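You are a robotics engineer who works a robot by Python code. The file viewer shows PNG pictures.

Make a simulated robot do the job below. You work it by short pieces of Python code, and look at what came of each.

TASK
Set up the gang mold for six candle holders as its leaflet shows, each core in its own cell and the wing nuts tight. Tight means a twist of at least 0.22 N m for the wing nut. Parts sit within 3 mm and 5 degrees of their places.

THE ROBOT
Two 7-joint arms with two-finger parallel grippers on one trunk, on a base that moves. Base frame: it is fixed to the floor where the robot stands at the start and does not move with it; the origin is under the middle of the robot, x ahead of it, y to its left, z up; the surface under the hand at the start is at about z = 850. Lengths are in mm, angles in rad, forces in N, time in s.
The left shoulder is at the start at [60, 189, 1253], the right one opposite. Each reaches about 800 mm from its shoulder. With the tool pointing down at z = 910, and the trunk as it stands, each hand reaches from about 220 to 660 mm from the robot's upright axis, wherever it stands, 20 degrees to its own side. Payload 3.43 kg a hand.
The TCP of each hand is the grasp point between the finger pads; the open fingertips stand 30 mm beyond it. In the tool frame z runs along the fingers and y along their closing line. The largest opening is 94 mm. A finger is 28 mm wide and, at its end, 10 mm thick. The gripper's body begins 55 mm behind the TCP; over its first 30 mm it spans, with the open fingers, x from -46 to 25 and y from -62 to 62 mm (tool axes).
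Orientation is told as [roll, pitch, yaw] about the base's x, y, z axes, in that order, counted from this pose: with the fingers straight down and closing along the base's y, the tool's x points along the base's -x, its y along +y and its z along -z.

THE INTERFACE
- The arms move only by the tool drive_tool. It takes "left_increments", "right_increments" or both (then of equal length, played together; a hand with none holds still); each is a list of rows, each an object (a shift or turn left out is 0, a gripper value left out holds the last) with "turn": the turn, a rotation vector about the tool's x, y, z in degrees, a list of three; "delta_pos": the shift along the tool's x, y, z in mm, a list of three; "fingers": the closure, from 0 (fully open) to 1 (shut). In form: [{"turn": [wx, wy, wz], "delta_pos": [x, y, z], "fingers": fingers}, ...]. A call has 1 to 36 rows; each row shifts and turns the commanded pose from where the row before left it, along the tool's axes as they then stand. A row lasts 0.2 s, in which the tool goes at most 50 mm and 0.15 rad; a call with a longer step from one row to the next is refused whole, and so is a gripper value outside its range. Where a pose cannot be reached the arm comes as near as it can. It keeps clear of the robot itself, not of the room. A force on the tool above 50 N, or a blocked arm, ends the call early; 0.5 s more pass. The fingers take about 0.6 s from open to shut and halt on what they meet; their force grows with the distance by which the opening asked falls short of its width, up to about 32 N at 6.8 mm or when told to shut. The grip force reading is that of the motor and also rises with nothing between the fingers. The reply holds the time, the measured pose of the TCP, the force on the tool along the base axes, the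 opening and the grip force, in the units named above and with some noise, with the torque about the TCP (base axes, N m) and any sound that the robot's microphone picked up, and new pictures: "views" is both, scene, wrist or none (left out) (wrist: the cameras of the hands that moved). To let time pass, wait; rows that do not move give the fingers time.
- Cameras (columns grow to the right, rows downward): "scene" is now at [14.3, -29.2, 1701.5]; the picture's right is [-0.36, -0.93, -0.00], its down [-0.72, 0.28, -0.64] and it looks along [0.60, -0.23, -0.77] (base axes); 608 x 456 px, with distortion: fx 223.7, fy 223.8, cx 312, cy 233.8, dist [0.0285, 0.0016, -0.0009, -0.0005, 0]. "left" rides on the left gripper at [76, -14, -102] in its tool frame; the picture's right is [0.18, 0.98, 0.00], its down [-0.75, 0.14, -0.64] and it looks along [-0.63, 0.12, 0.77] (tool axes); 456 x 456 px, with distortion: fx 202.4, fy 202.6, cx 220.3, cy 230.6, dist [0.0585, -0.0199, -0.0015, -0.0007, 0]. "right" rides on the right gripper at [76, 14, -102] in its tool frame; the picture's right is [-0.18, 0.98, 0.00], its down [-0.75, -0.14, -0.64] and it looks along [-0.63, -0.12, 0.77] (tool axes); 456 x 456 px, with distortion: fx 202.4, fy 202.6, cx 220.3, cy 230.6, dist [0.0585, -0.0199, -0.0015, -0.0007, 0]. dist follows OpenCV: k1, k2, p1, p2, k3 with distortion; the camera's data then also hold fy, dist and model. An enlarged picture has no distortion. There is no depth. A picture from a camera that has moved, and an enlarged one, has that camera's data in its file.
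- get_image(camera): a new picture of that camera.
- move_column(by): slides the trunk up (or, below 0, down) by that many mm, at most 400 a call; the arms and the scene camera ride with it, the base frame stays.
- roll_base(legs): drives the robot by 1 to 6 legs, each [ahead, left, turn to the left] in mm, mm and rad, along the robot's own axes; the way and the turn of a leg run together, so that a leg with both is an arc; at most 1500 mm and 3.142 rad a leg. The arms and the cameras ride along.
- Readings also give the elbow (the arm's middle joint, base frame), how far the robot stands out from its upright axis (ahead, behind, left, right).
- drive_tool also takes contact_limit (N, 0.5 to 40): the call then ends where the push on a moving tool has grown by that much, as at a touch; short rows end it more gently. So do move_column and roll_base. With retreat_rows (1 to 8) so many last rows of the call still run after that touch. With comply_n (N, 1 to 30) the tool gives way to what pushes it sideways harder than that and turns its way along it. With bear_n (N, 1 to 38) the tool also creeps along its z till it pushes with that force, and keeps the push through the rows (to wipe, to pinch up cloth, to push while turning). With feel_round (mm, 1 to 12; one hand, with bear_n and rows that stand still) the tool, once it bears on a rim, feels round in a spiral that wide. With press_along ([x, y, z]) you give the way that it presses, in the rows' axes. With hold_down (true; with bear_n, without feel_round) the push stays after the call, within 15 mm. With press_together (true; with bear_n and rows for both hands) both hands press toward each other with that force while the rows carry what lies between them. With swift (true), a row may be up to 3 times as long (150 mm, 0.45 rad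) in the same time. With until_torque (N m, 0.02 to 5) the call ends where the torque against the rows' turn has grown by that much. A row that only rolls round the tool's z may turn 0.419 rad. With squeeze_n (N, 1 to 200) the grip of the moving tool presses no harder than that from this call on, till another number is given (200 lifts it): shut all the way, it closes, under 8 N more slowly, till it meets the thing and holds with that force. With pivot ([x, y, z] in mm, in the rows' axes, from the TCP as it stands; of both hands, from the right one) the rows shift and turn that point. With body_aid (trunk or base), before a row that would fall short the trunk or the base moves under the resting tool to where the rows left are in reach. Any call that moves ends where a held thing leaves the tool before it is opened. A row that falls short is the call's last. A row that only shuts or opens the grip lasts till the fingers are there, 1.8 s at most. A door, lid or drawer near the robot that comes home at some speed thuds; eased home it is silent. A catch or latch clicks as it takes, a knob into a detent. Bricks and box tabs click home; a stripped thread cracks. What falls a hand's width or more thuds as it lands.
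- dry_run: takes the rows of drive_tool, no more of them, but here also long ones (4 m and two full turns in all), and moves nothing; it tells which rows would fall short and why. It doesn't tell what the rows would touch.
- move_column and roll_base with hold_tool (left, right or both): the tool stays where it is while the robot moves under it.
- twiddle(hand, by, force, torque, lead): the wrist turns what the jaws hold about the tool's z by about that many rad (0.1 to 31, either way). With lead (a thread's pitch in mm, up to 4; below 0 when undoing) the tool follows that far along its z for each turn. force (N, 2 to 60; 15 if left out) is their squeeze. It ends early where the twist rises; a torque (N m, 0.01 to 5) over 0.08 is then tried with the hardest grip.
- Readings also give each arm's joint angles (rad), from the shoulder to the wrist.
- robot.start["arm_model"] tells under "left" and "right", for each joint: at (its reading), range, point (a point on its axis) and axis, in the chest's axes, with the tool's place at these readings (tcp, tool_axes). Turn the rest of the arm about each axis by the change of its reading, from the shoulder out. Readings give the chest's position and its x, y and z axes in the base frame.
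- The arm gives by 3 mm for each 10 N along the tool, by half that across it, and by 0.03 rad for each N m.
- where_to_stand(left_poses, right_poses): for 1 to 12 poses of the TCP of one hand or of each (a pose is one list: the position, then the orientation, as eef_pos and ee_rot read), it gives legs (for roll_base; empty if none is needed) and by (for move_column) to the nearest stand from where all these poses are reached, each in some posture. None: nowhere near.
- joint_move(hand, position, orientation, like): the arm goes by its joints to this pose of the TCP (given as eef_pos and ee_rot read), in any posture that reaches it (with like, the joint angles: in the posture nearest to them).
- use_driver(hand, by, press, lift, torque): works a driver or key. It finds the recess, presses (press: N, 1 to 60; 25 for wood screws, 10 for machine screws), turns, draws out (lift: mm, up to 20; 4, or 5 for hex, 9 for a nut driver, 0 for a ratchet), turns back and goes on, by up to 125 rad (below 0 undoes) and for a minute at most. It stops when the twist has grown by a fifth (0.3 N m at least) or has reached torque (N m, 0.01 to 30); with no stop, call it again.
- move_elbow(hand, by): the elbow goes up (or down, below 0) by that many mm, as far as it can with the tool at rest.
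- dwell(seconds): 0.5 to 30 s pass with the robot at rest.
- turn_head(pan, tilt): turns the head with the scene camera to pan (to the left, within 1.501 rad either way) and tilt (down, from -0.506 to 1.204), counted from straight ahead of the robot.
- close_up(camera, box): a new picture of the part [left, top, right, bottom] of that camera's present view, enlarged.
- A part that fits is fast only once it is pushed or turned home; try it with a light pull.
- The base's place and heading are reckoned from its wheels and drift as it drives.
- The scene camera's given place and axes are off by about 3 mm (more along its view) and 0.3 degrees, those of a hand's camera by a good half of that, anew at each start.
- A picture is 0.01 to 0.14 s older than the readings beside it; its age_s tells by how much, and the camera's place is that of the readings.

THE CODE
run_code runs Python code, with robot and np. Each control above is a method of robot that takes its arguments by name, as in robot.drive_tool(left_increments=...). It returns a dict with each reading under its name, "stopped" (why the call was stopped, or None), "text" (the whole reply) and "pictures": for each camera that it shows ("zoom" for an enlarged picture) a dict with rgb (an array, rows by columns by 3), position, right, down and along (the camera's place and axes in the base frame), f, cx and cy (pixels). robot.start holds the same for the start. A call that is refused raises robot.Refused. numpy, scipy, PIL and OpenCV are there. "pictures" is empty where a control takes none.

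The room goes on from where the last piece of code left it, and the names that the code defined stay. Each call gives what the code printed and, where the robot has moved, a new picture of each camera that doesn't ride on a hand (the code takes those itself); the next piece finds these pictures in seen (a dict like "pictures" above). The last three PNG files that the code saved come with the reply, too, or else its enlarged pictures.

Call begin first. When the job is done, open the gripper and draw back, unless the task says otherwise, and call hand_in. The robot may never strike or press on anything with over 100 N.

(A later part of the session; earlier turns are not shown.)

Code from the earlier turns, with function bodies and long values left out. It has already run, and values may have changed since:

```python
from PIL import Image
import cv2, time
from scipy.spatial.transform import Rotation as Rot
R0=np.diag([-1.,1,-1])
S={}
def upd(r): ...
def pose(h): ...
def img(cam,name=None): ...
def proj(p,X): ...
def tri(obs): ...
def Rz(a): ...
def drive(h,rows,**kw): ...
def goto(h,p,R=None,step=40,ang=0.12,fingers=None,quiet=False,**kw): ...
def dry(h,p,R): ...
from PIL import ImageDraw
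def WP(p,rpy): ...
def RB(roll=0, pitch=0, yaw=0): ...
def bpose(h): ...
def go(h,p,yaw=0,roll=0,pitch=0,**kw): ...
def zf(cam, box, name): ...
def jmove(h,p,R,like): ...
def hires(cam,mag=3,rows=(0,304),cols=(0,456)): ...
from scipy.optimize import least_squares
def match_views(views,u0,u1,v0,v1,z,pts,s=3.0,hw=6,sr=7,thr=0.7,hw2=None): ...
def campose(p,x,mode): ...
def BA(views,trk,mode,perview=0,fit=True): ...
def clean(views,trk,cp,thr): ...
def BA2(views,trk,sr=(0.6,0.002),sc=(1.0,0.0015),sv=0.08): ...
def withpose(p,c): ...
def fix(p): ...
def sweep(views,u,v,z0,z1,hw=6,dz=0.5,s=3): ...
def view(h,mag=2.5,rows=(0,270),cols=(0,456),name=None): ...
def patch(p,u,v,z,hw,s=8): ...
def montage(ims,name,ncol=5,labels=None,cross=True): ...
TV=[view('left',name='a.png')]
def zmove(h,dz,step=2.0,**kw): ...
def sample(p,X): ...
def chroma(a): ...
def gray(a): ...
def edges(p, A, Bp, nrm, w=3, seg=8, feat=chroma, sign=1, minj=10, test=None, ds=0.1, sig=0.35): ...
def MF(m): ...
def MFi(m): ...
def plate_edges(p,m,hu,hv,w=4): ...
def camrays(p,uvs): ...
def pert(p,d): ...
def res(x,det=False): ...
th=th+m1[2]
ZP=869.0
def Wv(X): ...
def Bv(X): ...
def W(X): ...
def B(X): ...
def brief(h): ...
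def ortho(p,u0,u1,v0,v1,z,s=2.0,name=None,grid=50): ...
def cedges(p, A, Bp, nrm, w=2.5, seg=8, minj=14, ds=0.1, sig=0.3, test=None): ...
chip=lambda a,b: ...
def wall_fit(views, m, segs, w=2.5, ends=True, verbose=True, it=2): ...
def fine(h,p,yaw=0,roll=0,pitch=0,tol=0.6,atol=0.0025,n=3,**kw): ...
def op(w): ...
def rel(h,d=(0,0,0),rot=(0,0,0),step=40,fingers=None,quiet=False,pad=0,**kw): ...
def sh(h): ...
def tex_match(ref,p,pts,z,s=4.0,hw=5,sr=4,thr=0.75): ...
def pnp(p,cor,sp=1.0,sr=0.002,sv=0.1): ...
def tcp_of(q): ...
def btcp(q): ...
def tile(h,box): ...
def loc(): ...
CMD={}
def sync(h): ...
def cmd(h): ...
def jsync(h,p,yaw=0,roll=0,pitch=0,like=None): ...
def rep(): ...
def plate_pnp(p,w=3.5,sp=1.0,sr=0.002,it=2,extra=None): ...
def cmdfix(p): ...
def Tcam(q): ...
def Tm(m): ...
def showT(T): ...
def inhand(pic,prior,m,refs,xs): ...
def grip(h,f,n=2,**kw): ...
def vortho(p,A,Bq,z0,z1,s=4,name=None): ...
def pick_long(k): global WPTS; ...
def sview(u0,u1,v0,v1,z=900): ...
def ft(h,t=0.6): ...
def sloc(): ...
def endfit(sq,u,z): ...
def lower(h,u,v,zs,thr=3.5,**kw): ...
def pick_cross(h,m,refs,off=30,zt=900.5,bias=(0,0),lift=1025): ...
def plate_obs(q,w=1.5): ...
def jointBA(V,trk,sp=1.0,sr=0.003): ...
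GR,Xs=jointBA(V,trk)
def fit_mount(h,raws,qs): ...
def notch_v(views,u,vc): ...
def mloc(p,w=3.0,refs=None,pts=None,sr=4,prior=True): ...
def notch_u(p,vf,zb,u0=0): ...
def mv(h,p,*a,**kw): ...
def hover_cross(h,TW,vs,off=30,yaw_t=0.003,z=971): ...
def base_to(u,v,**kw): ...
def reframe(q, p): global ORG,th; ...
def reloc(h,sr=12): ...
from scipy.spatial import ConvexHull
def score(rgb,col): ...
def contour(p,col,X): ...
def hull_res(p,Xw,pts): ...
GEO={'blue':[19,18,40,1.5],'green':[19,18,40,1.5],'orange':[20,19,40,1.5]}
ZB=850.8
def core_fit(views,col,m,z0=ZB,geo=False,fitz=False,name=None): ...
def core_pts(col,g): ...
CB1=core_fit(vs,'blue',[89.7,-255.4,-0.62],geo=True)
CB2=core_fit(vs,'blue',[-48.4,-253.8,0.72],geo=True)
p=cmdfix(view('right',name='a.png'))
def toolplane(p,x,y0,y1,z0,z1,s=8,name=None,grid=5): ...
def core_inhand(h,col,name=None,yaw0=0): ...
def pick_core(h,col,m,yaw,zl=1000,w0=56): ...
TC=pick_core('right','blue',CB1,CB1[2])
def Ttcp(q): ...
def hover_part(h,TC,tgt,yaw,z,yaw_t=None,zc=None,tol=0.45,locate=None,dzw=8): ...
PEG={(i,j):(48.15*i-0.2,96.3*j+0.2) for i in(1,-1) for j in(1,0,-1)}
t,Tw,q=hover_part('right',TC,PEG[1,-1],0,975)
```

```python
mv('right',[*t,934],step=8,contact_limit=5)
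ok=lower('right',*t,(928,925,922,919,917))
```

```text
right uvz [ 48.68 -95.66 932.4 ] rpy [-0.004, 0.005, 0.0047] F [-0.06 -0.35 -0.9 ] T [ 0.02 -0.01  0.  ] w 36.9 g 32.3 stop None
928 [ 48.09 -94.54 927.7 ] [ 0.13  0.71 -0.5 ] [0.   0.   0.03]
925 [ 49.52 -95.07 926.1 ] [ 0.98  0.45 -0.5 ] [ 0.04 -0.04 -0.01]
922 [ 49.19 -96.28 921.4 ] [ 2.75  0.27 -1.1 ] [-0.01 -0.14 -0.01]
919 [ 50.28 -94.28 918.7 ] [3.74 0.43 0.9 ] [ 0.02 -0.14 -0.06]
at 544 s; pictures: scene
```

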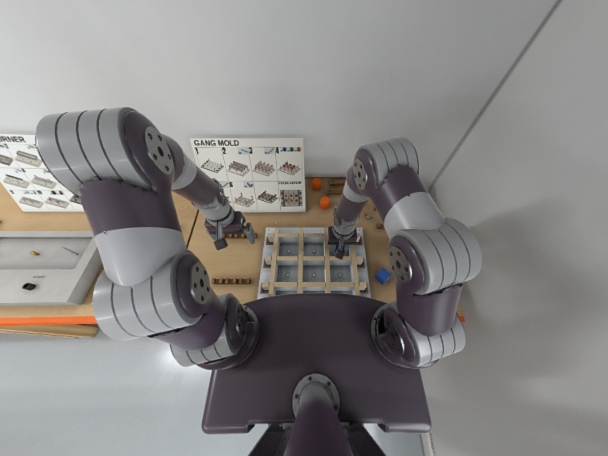

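```python
t=t+[0.9,0]
mv('right',[*t,916.5],step=1.5,pad=2)
mv('right',[*t,914],step=1.0,pad=2)
def release_core(h,t,col,w=48):
    grip(h,op(w));mv(h,[*t,985],step=15,pad=1)
    q=mloc(view(h,name='a.png'));return core_fit([q],col,[*t,0],z0=ZP,fitz=True,name='b.png')
release_core('right',t,'blue')
```

```text
right uvz [ 49.19 -96.14 916.9 ] rpy [-0.002, 0.005, 0.0057] F [ 0.59 -0.98  0.7 ] T [-0.04 -0.06  0.01] w 36.9 g 32.2 stop None
right uvz [ 49.88 -95.28 916.9 ] rpy [-0.0, 0.003, 0.0057] F [-1.07 -2.71  4.5 ] T [-0.01 -0.08  0.02] w 36.9 g 31.9 stop None
right uvz [ 49.01 -94.59 916.2 ] rpy [-0.004, 0.006, 0.0037] F [-0.65  0.62 -0.3 ] T [ 0.01  0.01 -0.02] w 48.0 g 0.0 stop None
right uvz [ 51.15 -95.39 985.9 ] rpy [-0.004, 0.001, 0.0037] F [0.63 0.37 0.5 ] T [ 0.02 -0.01  0.03] w 48.0 g 0.1 stop None
blue at [ 48.   -96.33] yaw 0.003 dz 1.02 geo [19.9 18.5 39.3  1.5] n [152] res [0.16 0.26]
at 549 s; pictures: scene, a.png, b.png
```

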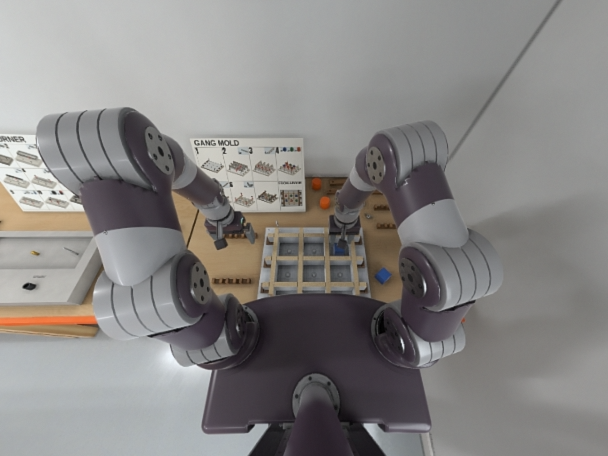

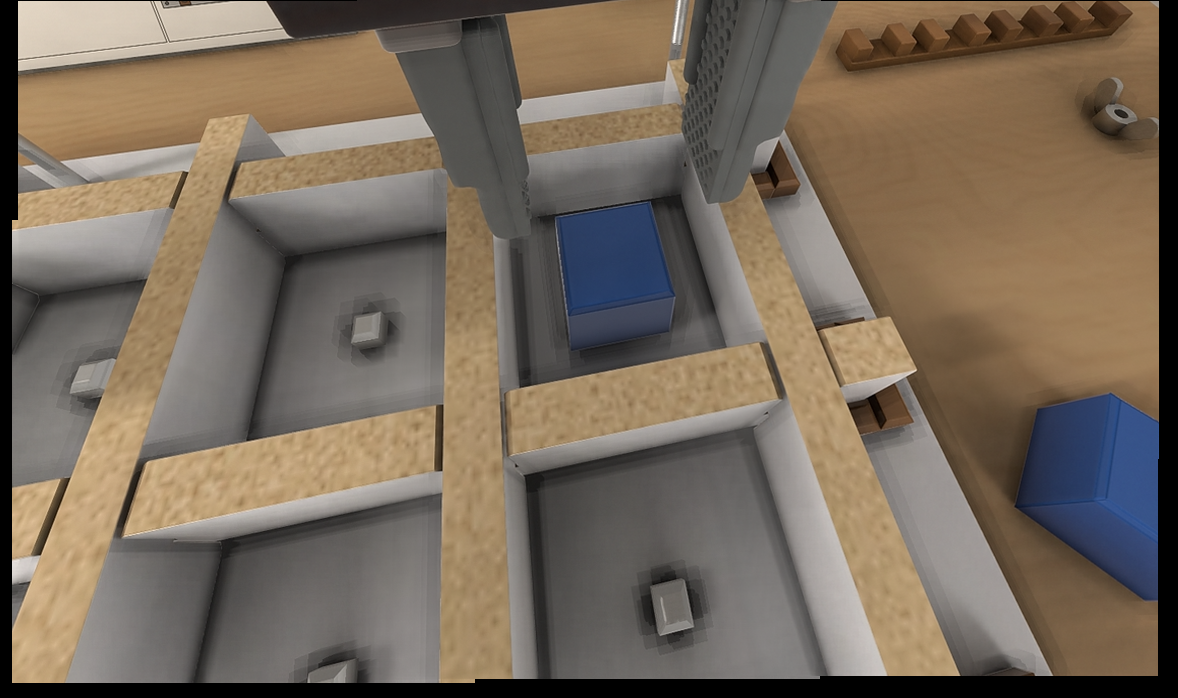

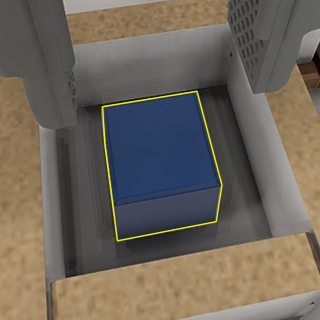

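```python
mv('left',[40,340,1060],0,quiet=True)
mv('right',[20,-230,1000],0.3,quiet=True)
print(dry('right',W([-49,-254.6,900]),RB(0,0,0.72)))
mv('right',[-49,-254.6,985],0.72);print(S['right_joint angles'])
mv('right',[-49,-254.6,940],0.72,fingers=op(56));print(S['right_joint angles'],S['chest position'])
```

```text
every row is in reach
right uvz [ -49.15 -254.26  986.1 ] rpy [-0.003, -0.001, 0.7227] F [ 0.36 -0.35  0.5 ] T [-0.02 -0.01  0.02] w 48.0 g 0.1 stop None
[0.29, 0.126, 0.784, 2.138, -0.014, 0.089, -0.991]
right uvz [ -48.67 -256.8   941.5 ] rpy [-0.002, 0.0, 0.7217] F [-0.31  1.27 -1.3 ] T [0.03 0.   0.01] w 56.0 g 0.1 stop None
[0.295, 0.239, 0.897, 2.016, -0.017, -0.014, -0.993] [194.7, 16.9, 1227.3]
at 555 s; pictures: scene
```

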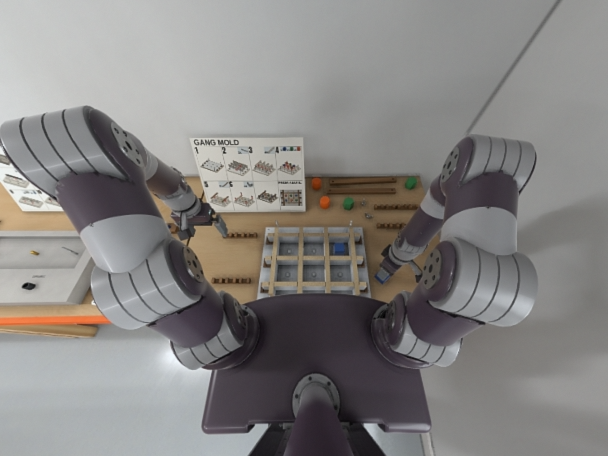

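```python
TC=pick_core('right','blue',CB2,0.72,zl=1005);print(S['right_joint angles'])
mv('right',[0,-150,1005],0.5,quiet=True)
mv('right',[-20,0,1005],0.3,quiet=True)
t,Tw,q=hover_part('right',TC,PEG[-1,1],0,975);print(S['right_joint angles'])
Image.fromarray(q['rgb'][::-1,::-1]).save('b.png')
```

```text
blue at [ -49.7  -252.87] yaw 0.72 dz 0.0 geo [19.9 18.5 39.3  1.5] n [166] res [0.12 0.2 ]
right uvz [ -50.17 -252.73  898.5 ] rpy [-0.001, 0.001, 0.7227] F [-0.01  0.57 -0.6 ] T [-0.01  0.02  0.01] w 56.0 g 0.2 stop None
right uvz [ -50.53 -252.52  898.9 ] rpy [-0.001, 0.001, 0.7227] F [-0.68 -1.15 -0.5 ] T [ 0.   -0.01  0.03] w 42.1 g 0.1 stop None
right uvz [ -48.53 -253.33  899.4 ] rpy [0.0, 0.004, 0.7207] F [-0.14  0.14 -0.8 ] T [0.01 0.02 0.  ] w 36.9 g 31.8 stop None
right uvz [ -48.21 -251.98 1004.6 ] rpy [0.0, 0.005, 0.7207] F [ 0.07 -0.07 -0.4 ] T [ 0.04 -0.03  0.01] w 36.9 g 32.3 stop None
in hand: foot [-0.68  0.43 47.4 ] tilt,yaw [-10.62   2.33   5.42] res [0.06 0.12 0.27]
[0.279, 0.093, 0.684, 2.211, -0.021, 0.155, -0.974]
(70, 39, 0.032) [-49.9   96.9  927.98] [10.82  4.01 14.14]
(70, 38, 0.03) [-48.    95.81 927.53] [ 8.3   6.88 14.3 ]
(70, 39, 0.028) [-48.39  96.64 928.12] [13.91  9.81  9.59]
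[-0.908, 0.492, 0.555, 1.723, 0.016, 0.37, 0.901]
at 572 s; pictures: scene, a.png, b.png
```

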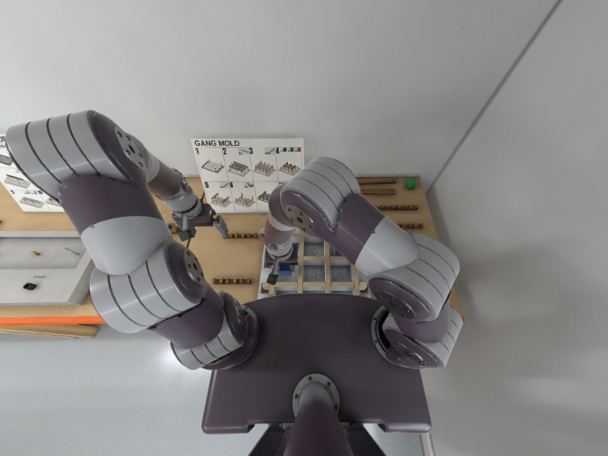

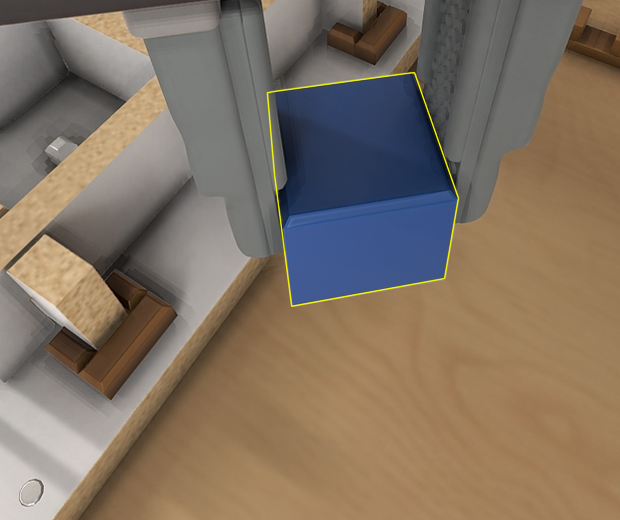

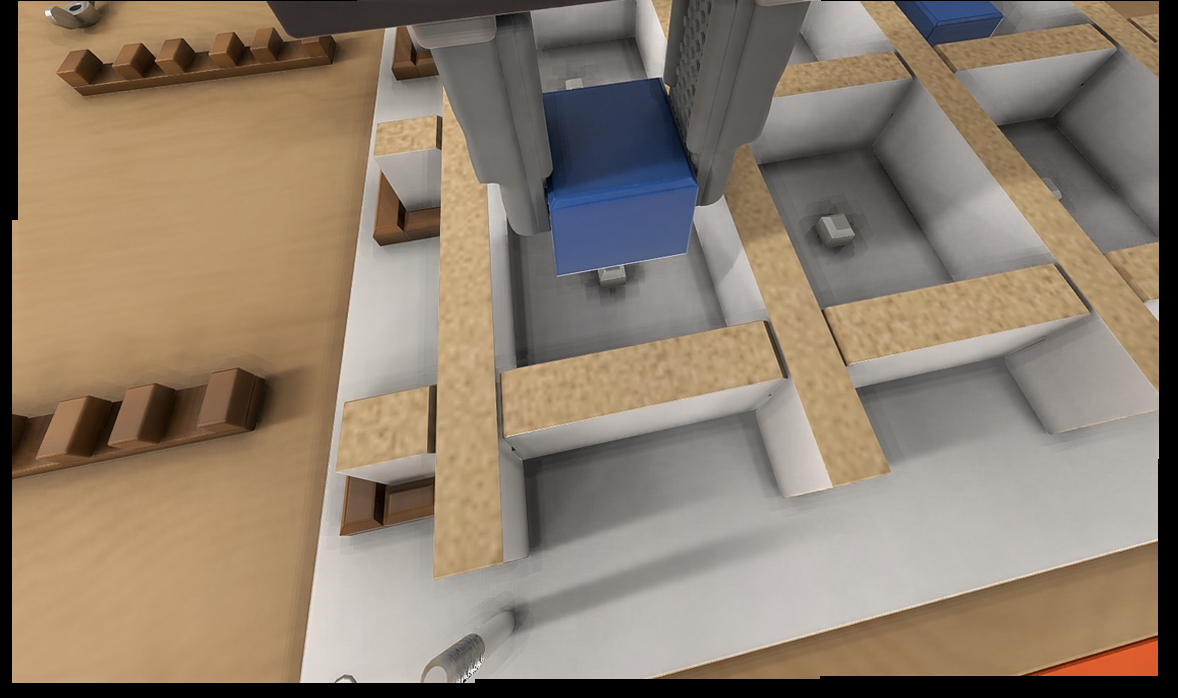

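```python
def seat_core(h,t,col,zs=916.5):
    r=mv(h,[*t,934],step=8,contact_limit=5)
    if r['stopped']: return False,t
    F0,T0=ft(h,0.8);t=np.array(t,float)
    for z in (zs+11.5,zs+8.5,zs+6,zs+3.5,zs+1):
        r=mv(h,[*t,z],step=1.5,contact_limit=7,quiet=True)
        F,T=ft(h,0.5);d=F-F0;print(z,bpose(h)[0],d,T-T0)
        if r['stopped'] or d[2]>4.5: return False,t
        if np.linalg.norm(d[:2])>2: t=t+np.clip(d[:2]/5,-0.8,0.8)
    mv(h,[*t,zs-2],step=1.0,pad=2);return True,t
ok,t=seat_core('right',t+[0.4,0],'blue')
if ok: release_core('right',t,'blue')
```

```text
right uvz [-47.76  95.65 934.1 ] rpy [-0.002, -0.001, 0.0007] F [-0.43  0.27 -0.3 ] T [-0.01 -0.01  0.01] w 37.1 g 32.1 stop None
928.0 [-47.27  95.88 927.4 ] [-0.36  0.35 -0.5 ] [-0.02 -0.01  0.03]
925.0 [-48.32  95.5  924.8 ] [-1.51  1.17 -0.8 ] [-0.01  0.04  0.02]
922.5 [-47.36  96.65 924.  ] [-3.26  0.21 -0.3 ] [-0.02  0.13 -0.01]
920.0 [-47.55  95.87 921.3 ] [-1.31  1.81 -1.  ] [ 0.01  0.04 -0.01]
917.5 [-48.01  97.28 917.8 ] [-0.94  1.04 -0.2 ] [-0.02  0.04 -0.01]
right uvz [-48.83  95.84 918.2 ] rpy [-0.001, 0.0, 0.0007] F [-0.56 -0.15  4.8 ] T [-0.06  0.06  0.04] w 37.1 g 32.5 stop None
right uvz [-48.97  95.7  918.6 ] rpy [0.0, 0.0, 0.0007] F [-0.08  0.21  0.8 ] T [ 0.02  0.02 -0.01] w 48.2 g 0.1 stop None
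right uvz [-49.48  96.61 988.2 ] rpy [0.002, -0.002, 0.0007] F [0.21 0.08 0.1 ] T [ 0.04 -0.01 -0.02] w 48.2 g 0.0 stop None
blue at [-48.57  96.49] yaw 0.005 dz 1.51 geo [19.9 18.5 39.3  1.5] n [224] res [0.13 0.22]
at 586 s; pictures: scene, a.png, b.png
```

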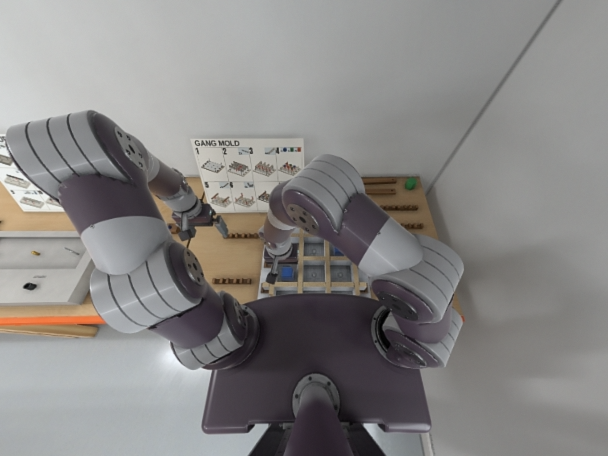

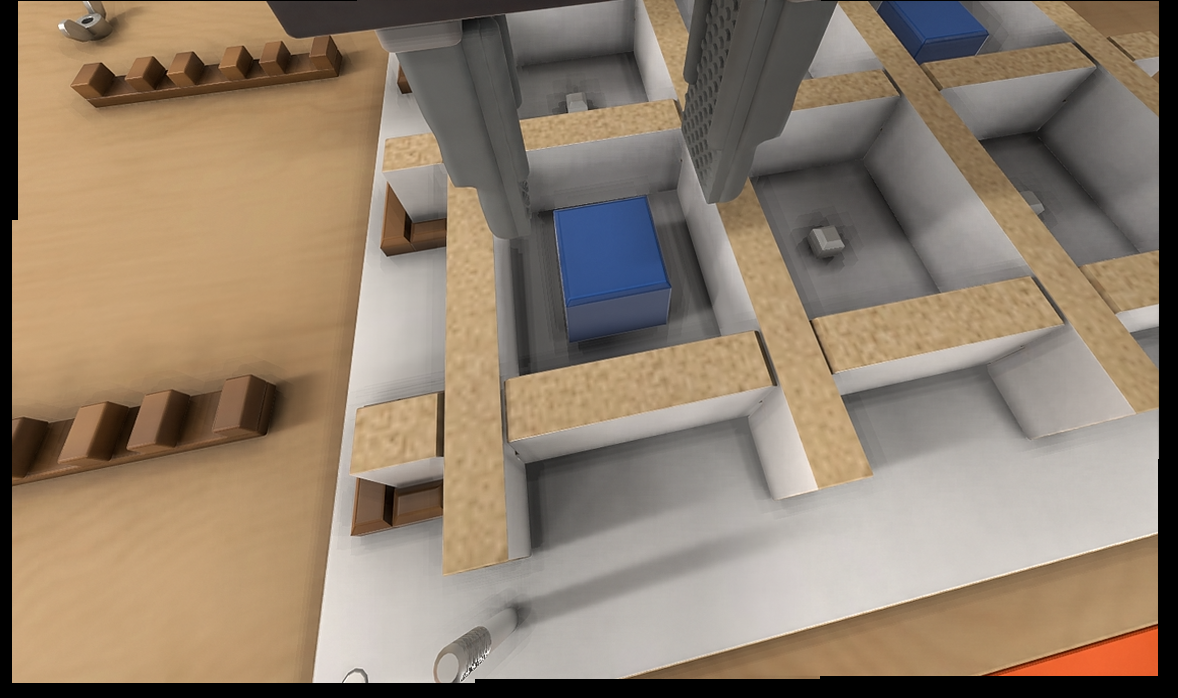

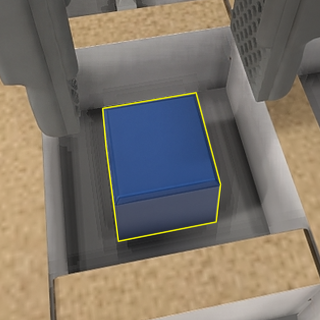

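```python
mv('right',[40,0,1030],0,quiet=True,fingers=0)
mv('right',[100,-170,1030],0,quiet=True)
mv('left',[100,280,1050],0,quiet=True)
r=upd(robot.move_column(by=25));print(S['chest position'])
base_to(-275,0)
jsync('right',[100,-110,1060]);p=reloc('right')
jsync('left',[140,260,1070])
print(dry('right',W([270,-100,1010]),RB()))
mv('right',[270,-100,1010],0,pad=1);print(S['right_joint angles'])
OV=[cmdfix(view('right',name='a.png'))]
mv('right',[270,-90,990],-np.pi/2,pad=1);OV.append(cmdfix(view('right')))
mv('right',[270,-110,990],np.pi/2,pad=1);OV.append(cmdfix(view('right')))
CO1=core_fit(OV,'orange',[281,-46,0],geo=True,name='b.png');CG1=core_fit(OV,'green',[281,-150],geo=True,name='c.png')
```

```text
[196.7, 15.9, 1256.7]
base [-278.36   -2.62    0.  ] 0.0047 None
right uvz [  99.63 -109.85 1060.  ] rpy [-0.005, -0.002, 0.0007] F [-0.43  0.13  0.  ] T [ 0.01 -0.01 -0.05] w 94.0 g 0.1 stop None
[-0.248, 0.272, 0.546, 1.897, -0.01, 0.424, 0.264]
(81, 56, 0.048)
reframed by [0.68 1.02 0.  ] -2.6 dz 0.46
left uvz [ 138.51  258.27 1069.7 ] rpy [0.0, -0.002, 0.0043] F [ 0.3  -0.84  0.6 ] T [0.03 0.   0.01] w 93.7 g 0.0 stop None
[0.197, 0.339, 0.513, 1.744, 0.0, 0.541, -0.201]
every row is in reach
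right uvz [ 269.47  -98.4  1010.7 ] rpy [-0.002, 0.002, 0.0043] F [-0.36  0.2   0.3 ] T [-0.01  0.02  0.03] w 94.0 g 0.1 stop None
[-0.182, 0.874, 0.312, 1.196, -0.002, 0.757, 0.188]
right uvz [269.67 -89.06 990.1 ] rpy [-0.001, -0.002, -1.5757] F [-0.3   0.56  0.1 ] T [ 0.01  0.01 -0.02] w 94.0 g 0.1 stop None
right uvz [ 269.05 -110.16  990.2 ] rpy [0.001, -0.001, 1.5723] F [-0.51  0.62 -0.8 ] T [-0.01  0.01  0.03] w 94.0 g 0.0 stop None
orange at [286.65 -49.28] yaw 0.067 dz 0.0 geo [21.84 20.62 39.1   1.5 ] n [158, 191, 151] res [0.14 0.23]
green at [ 280.19 -153.11] yaw -0.292 dz 0.0 geo [20.35 19.49 39.04  1.5 ] n [157, 155, 194] res [0.19 0.34]
at 607 s; pictures: scene, a.png, b.png, c.png
```

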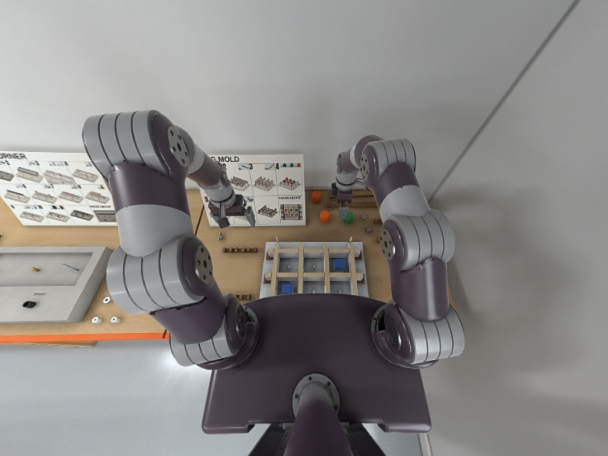

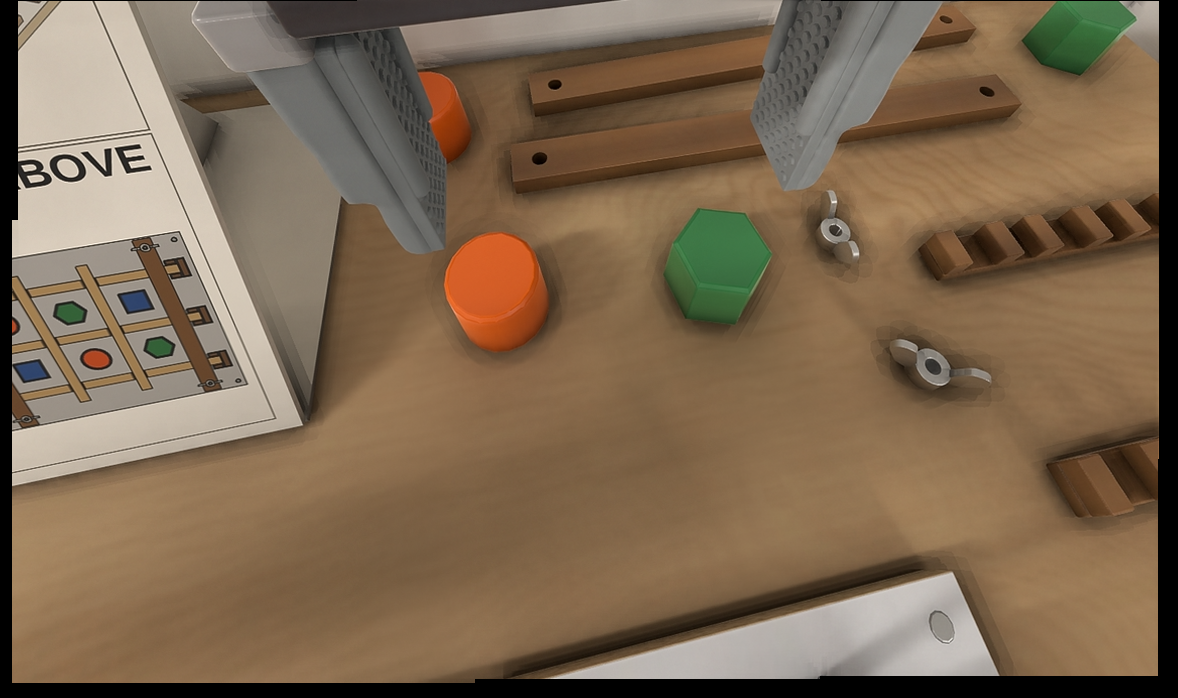

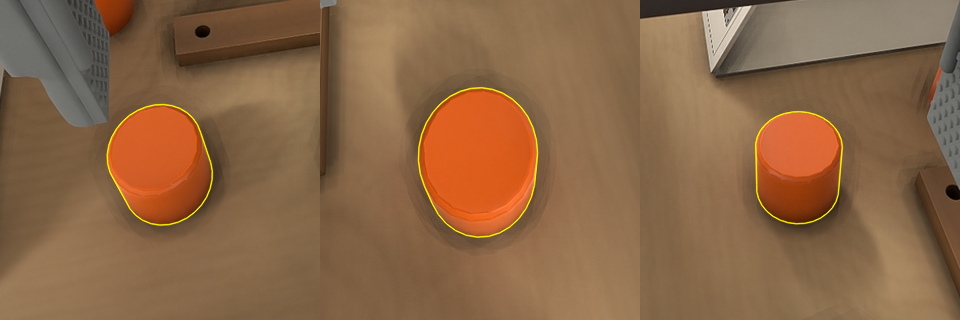

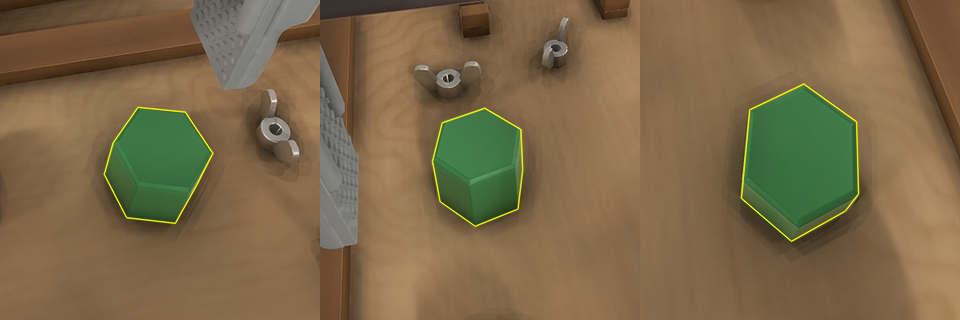

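```python
GEO['orange']=[21.9,20.6,39.5,1.5];GEO['green']=[20.6,19.4,39.5,1.5]
mv('right',[286,-60,990],0,quiet=True,fingers=op(60))
TC=pick_core('right','orange',CO1,0,zl=1000,w0=60)
mv('right',[130,-120,1020],0,quiet=True)
for r_ in(0.8,1.0): print(dry('right',W([130,-60,1020]),RB(r_,0,0)))
print(S['right_joint angles'])
print(dry('left',W([130,150,1040]),RB(-0.6,0,-np.pi/2)))
```

```text
orange at [286.65 -49.09] yaw -0.005 dz 0.0 geo [21.9 20.6 39.5  1.5] n [212] res [0.12 0.18]
right uvz [286.49 -49.97 899.2 ] rpy [0.001, 0.003, -0.0017] F [ 0.36 -0.2  -0.4 ] T [0.04 0.01 0.  ] w 60.1 g 0.1 stop None
right uvz [286.98 -49.46 898.6 ] rpy [0.001, 0.003, -0.0017] F [ 0.23 -0.63  0.9 ] T [-0.01  0.01 -0.01] w 45.6 g 0.1 stop None
right uvz [287.4  -49.59 898.6 ] rpy [-0.001, 0.005, -0.0017] F [ 0.3  -0.56  0.7 ] T [ 0.01 -0.01  0.  ] w 41.5 g 31.9 stop None
right uvz [ 286.9   -49.39 1000.2 ] rpy [-0.001, 0.003, -0.0017] F [0.57 0.01 0.3 ] T [-0.01  0.01  0.  ] w 41.5 g 32.1 stop None
in hand: foot [-1.03  0.37 50.33] tilt,yaw [-41.5   79.79  31.56] res [0.06 0.13 0.54]
every row is in reach
right hand would fall short: row 3 (row 3: joint 6 at its end (1 is at the shoulder); short by 5.0 mm and 0.087 rad; another posture of the arm reaches the last pose; with body_aid the robot looks for a place from which the rows are in reach)
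[-0.197, 0.408, 0.606, 1.728, -0.002, 0.4, 0.209]
every row is in reach
at 619 s; pictures: scene, a.png
```

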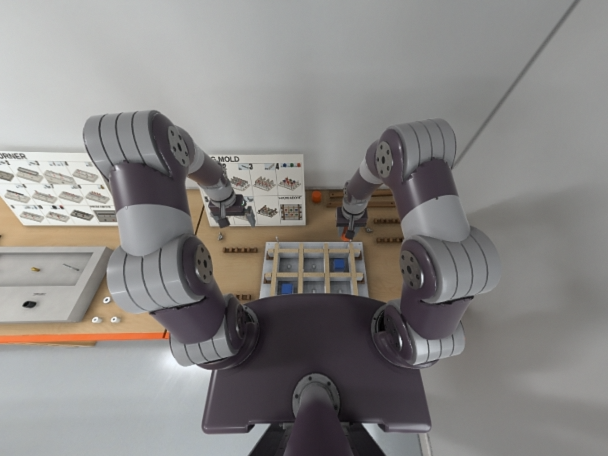

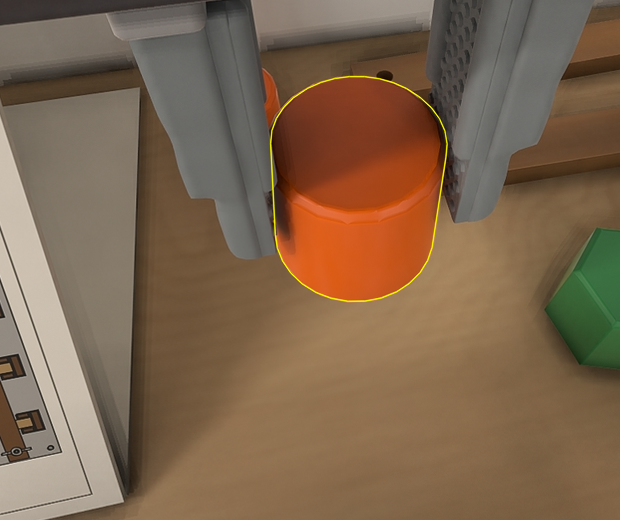

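```python
def inspect(name='a.png',u=100):
    mv('left',[u,230,1060],-np.pi/2,quiet=True)
    mv('right',[u,-90,1030],0,quiet=True)
    mv('right',[u,-40,1025],0,roll=0.82,pad=1);print(S['right_joint angles'])
    mv('left',[u,130,1015],-np.pi/2,roll=-0.72,pad=1);print(S['left_joint angles'])
print(dry('left',W([100,130,1015]),RB(-0.72,0,-np.pi/2)))
inspect()
def under(TCn,name='a.png'):
    Pr,Rr=pose('right');Pr=0.5*(Pr+CMD['right'][0]);X=Pr+Rr@[0,0,47.5]
    pl=img('left');pl['cam']='left';pl['P'],pl['R']=pose('left');c=proj(fix(pl),X)[0]
    p=cmdfix(tile('left',[c[0]-38,c[1]-38,c[0]+38,c[1]+38]))
    s=10;a=(np.arange(600)-300)/s
    G=np.zeros((600,600,3));G[...,0]=a[:,None];G[...,1]=-a[None,:];G[...,2]=47.5   # picture as seen from above through the core: up = -x tool, left = +y tool
    o=sample(p,G@Rr.T+Pr).astype('u1');im=Image.fromarray(o);d=ImageDraw.Draw(im,'RGBA');d.line([(300,0),(300,600)],fill=(0,255,255,120));d.line([(0,300),(600,300)],fill=(0,255,255,120))
    Image.fromarray(np.hstack([np.array(im),cv2.resize(p['rgb'][::-1,::-1],(600,600),interpolation=cv2.INTER_CUBIC)])).save(name);return p
pu=under(TC)
```

```text
every row is in reach
right uvz [  99.44  -39.52 1025.9 ] rpy [0.818, -0.002, -0.0037] F [-0.36  0.34 -0.4 ] T [-0.03 -0.02  0.01] w 41.5 g 32.4 stop None
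[0.002, 0.225, 1.147, 1.456, 1.3, 0.859, -1.154]
left uvz [  99.41  130.16 1015.1 ] rpy [-0.001, -0.718, -1.5667] F [-0.5  0.2 -0.5] T [ 0.01  0.04 -0.01] w 93.7 g 0.0 stop None
[0.236, 0.391, 0.876, 1.607, 1.066, 0.819, -2.78]
at 627 s; pictures: scene, a.png
```

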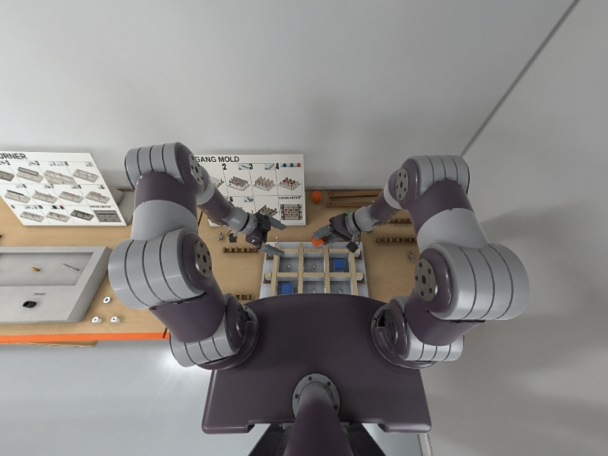

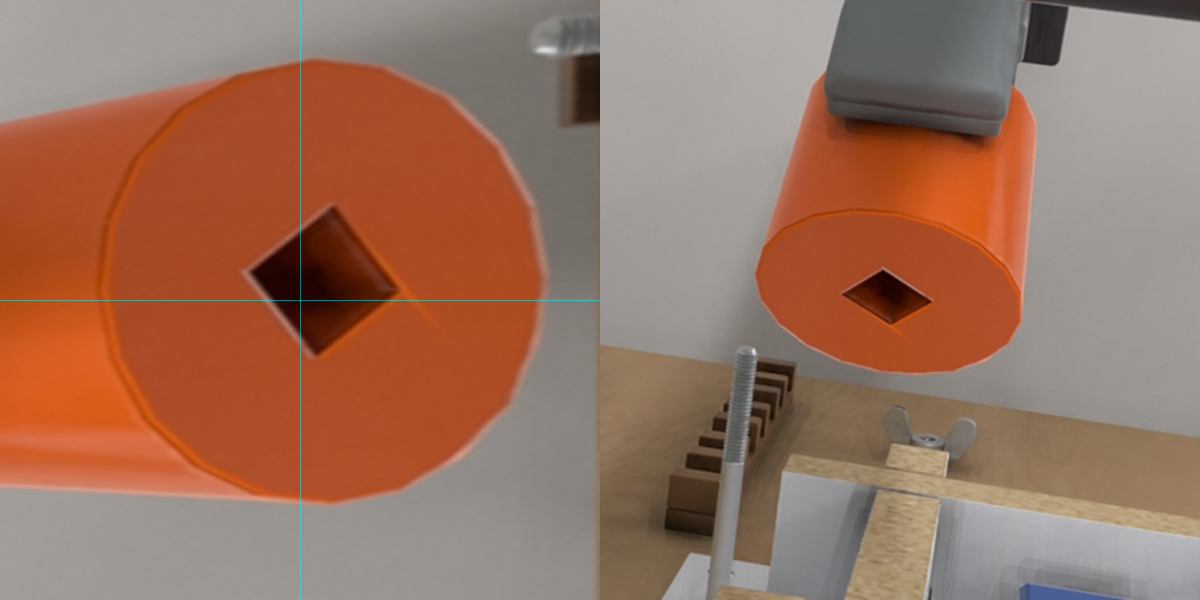

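```python
def inhand2(h,col,pu,yaw0=0):
    p=cmdfix(view(h,mag=3,rows=(80,270),cols=(120,340)));P,R=tcp_of(p)
    hgt=GEO[col][2];X0=np.array([0,0,8+hgt]);c=contour(p,col,P+R@[8,0,25]);c2=contour(pu,col,P+R@[0,0,45]);pts=core_pts(col,GEO[col])
    def Tt(x):
        T=np.eye(4);T[:3,:3]=Rot.from_rotvec([x[3],x[4],0]).as_matrix()@R0@Rz(yaw0+x[5]);T[:3,3]=X0+x[:3];return T
    def res(x,det=False):
        T=Tt(x);Xw=(pts@T[:3,:3].T+T[:3,3])@R.T+P;r=np.r_[hull_res(p,Xw,c),hull_res(pu,Xw+x[6:],c2)]
        return r if det else np.r_[r,x[0]*0.1,x[1]*0.3,x[2]*0.1,x[3:5]*3,x[5]*3,x[6:]*0.3]
    x=np.zeros(9)
    for fs in(2,0.6,0.2): x=least_squares(res,x,loss='cauchy',f_scale=fs,x_scale=[1,1,1,.03,.03,.03,1,1,1]).x
    T=Tt(x);r=np.abs(res(x,True));print('in hand: foot',T[:3,3],'tilt,yaw',x[3:6]*1000,'cam off',x[6:],'res',np.percentile(r,[30,50,75]));return T
TC2=inhand2('right','orange',pu)
mv('left',[100,260,1060],-np.pi/2,quiet=True);print(S['left_joint angles'])
mv('right',[100,-60,1030],0,pad=1);print(S['right_joint angles'])
TC3=core_inhand('right','orange','a.png')
```

```text
in hand: foot [-1.29  0.36 49.37] tilt,yaw [ -22.87    1.56 -248.03] cam off [-6.22 -6.71 -1.45] res [0.11 0.24 1.21]
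[0.225, 0.243, 0.595, 1.855, 0.01, 0.452, -1.81]
right uvz [ 100.41  -59.09 1030.  ] rpy [-0.001, -0.003, 0.0003] F [-0.86  0.26  0.1 ] T [0.01 0.   0.01] w 41.5 g 31.7 stop None
[-0.387, 0.408, 0.513, 1.847, 0.0, 0.372, 0.398]
in hand: foot [-1.07  0.36 50.42] tilt,yaw [-32.33  47.07 -43.19] res [0.1  0.21 0.82]
at 632 s; pictures: scene, a.png
```

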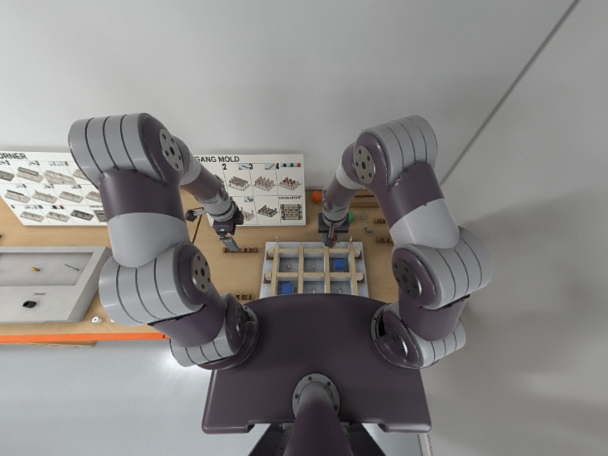

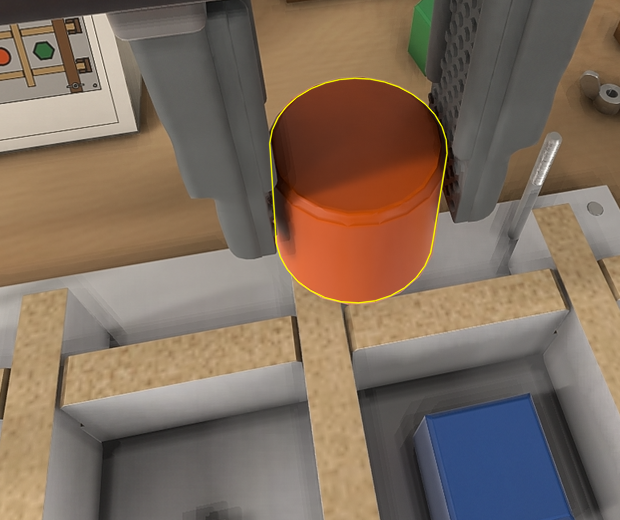

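```python
TC=np.eye(4);TC[:3,:3]=R0;TC[:3,3]=[-1.2,0.4,49.7]
mv('left',[100,330,1070],0,quiet=True)
t,Tw,q=hover_part('right',TC,PEG[1,1],-0.668,978);print(S['right_joint angles'])
Image.fromarray(q['rgb'][::-1,::-1]).save('a.png')
mv('right',[*t,938],step=8,contact_limit=5)
def seat_core(h,t,col,zs=916.5):
    r=mv(h,[*t,zs+16],step=8,contact_limit=5,quiet=True)
    if r['stopped']: return False,t
    F0,T0=ft(h,0.8);t=np.array(t,float)
    for z in (zs+11.5,zs+8.5,zs+6,zs+3.5,zs+1):
        r=mv(h,[*t,z],step=1.5,contact_limit=7,quiet=True)
        F,T=ft(h,0.5);d=F-F0;print(z,bpose(h)[0],d,T-T0)
        if r['stopped'] or d[2]>4.5: return False,t
        if np.linalg.norm(d[:2])>2: t=t+np.clip(d[:2]/5,-0.8,0.8)
    mv(h,[*t,zs-2],step=1.0,pad=2);return True,t
ok,t=seat_core('right',t,'orange',918.7)
```

```text
(58, 27, 0.025) [ 47.88  96.89 927.99] [  -5.61    2.89 -669.06]
[-0.824, 0.651, 0.492, 1.609, -0.002, 0.389, 1.504]
right uvz [ 47.52  96.74 937.6 ] rpy [-0.002, 0.0, -0.6697] F [ 0.49  0.08 -0.1 ] T [0. 0. 0.] w 41.5 g 32.0 stop None
930.2 [ 46.88  97.08 931.  ] [-0.98 -0.45 -0.1 ] [-0.01  0.03 -0.02]
927.2 [ 46.25  96.57 927.7 ] [-0.35 -0.08 -0.8 ] [-0.02 -0.02  0.  ]
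924.7 [ 46.48  95.79 926.7 ] [ 1.11 -2.17  2.4 ] [-0.11 -0.09 -0.03]
922.2 [ 47.11  96.3  923.3 ] [ 1.57 -0.67  0.4 ] [-0.05 -0.15 -0.02]
919.7 [ 47.25  96.02 921.8 ] [ 0.01 -0.57  0.1 ] [ 0.01 -0.01  0.01]
right uvz [ 48.08  97.03 917.1 ] rpy [-0.004, -0.004, -0.6707] F [ 0.83 -2.17  0.7 ] T [-0.03 -0.09 -0.01] w 41.5 g 32.0 stop None
at 651 s; pictures: scene, a.png
```

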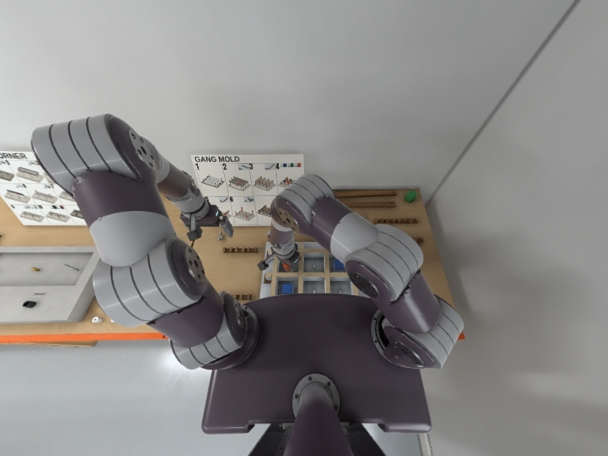

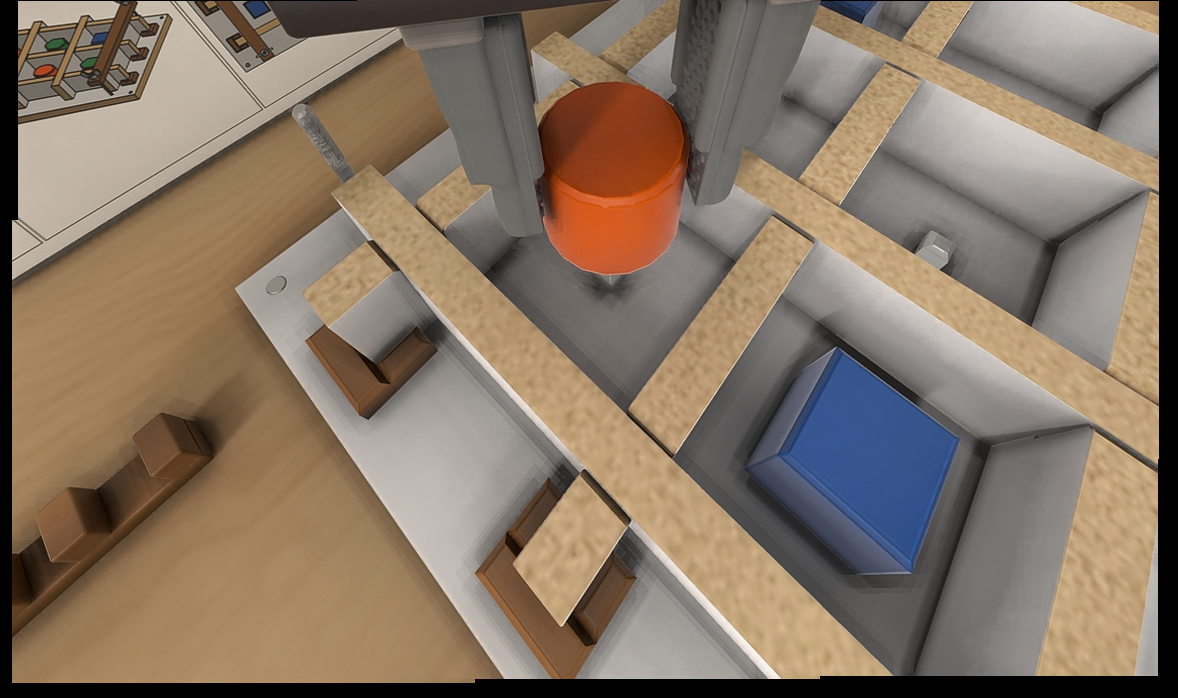

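```python
mv('right',[*t,914.5],step=1.0,pad=2)
release_core('right',t,'orange',47)
```

```text
right uvz [ 48.01  96.96 917.  ] rpy [-0.002, -0.002, -0.6687] F [-0.7  -0.16  5.1 ] T [ 0.04 -0.04  0.03] w 41.5 g 32.0 stop None
right uvz [ 48.01  96.96 917.3 ] rpy [-0.004, -0.002, -0.6707] F [ 0.3 -0.7 -0.8] T [-0.    0.01 -0.02] w 47.1 g 0.1 stop None
right uvz [ 47.54  96.03 985.7 ] rpy [-0.004, -0.002, -0.6707] F [-0.23  0.91  0.7 ] T [-0.01  0.01  0.02] w 47.1 g 0.1 stop None
orange at [48.95 95.46] yaw -0.034 dz -3.73 geo [21.9 20.6 39.5  1.5] n [191] res [0.22 2.34]
at 655 s; pictures: scene, a.png, b.png
```

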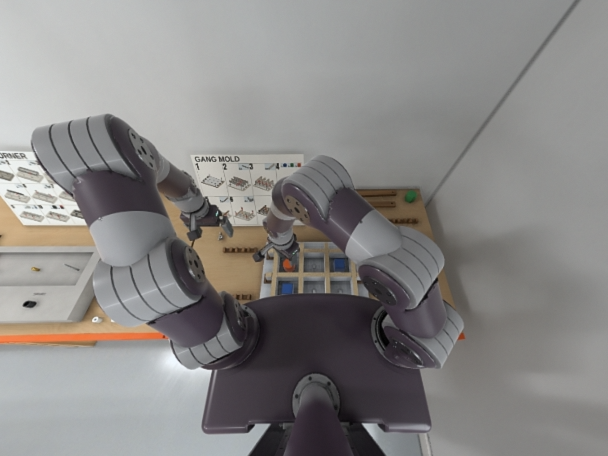

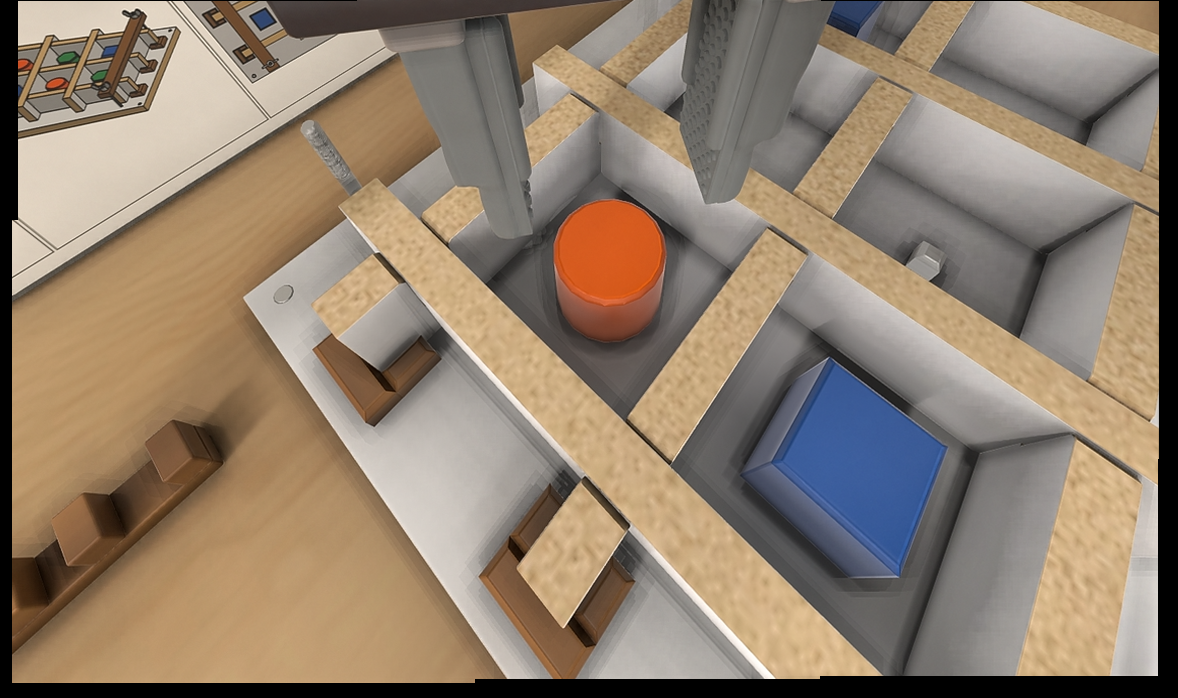

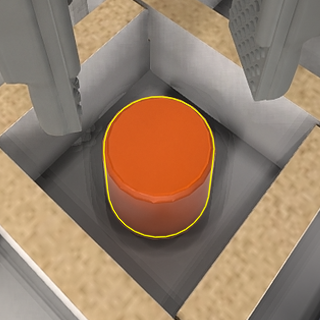

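```python
mv('right',[150,-50,1010],0,quiet=True)
YG=CG1[2]+np.pi/6
mv('right',[*CG1[:2],990],YG,quiet=True)
_ci=core_inhand
def core_inhand(h,col,name=None): return _ci(h,col,name,np.pi/2 if col=='green' else 0)
TC=pick_core('right','green',CG1,YG,zl=1000,w0=56)
mv('right',[130,-120,1020],0,quiet=True)
inspect();pu=under(TC,'b.png')
```

```text
green at [ 279.13 -152.86] yaw -0.299 dz 0.0 geo [20.6 19.4 39.5  1.5] n [217] res [0.09 0.16]
right uvz [ 279.9  -152.83  898.6 ] rpy [-0.002, 0.003, 0.2313] F [-0.42 -0.15  0.1 ] T [ 0.    0.   -0.01] w 56.1 g 0.3 stop None
right uvz [ 279.96 -152.47  898.7 ] rpy [-0.004, 0.003, 0.2313] F [-0.12 -0.71  0.3 ] T [-0.01  0.03 -0.02] w 43.2 g 0.0 stop None
right uvz [ 279.75 -152.55  898.8 ] rpy [-0.005, -0.001, 0.2303] F [0.42 0.15 0.1 ] T [0.01 0.01 0.  ] w 39.0 g 32.0 stop None
right uvz [ 279.27 -153.06 1001.1 ] rpy [-0.005, -0.001, 0.2303] F [-0.06 -0.5  -1.7 ] T [ 0.01 -0.01 -0.02] w 39.0 g 32.1 stop None
in hand: foot [-0.34  0.38 47.48] tilt,yaw [ -0.73 -22.21   0.42] res [0.05 0.09 0.19]
right uvz [  99.97  -40.85 1026.6 ] rpy [0.818, 0.004, 0.0033] F [ 0.5 -0.2 -1. ] T [-0.02  0.01  0.01] w 39.0 g 31.9 stop None
[0.0, 0.253, 1.101, 1.487, 1.302, 0.86, -1.162]
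left uvz [ 100.77  129.84 1015.5 ] rpy [-0.0, -0.724, -1.5727] F [ 0.15 -0.28  0.1 ] T [ 0.01 -0.01  0.01] w 93.7 g 0.1 stop None
[0.237, 0.384, 0.89, 1.592, 1.061, 0.826, -2.777]
at 676 s; pictures: scene, a.png, b.png
```

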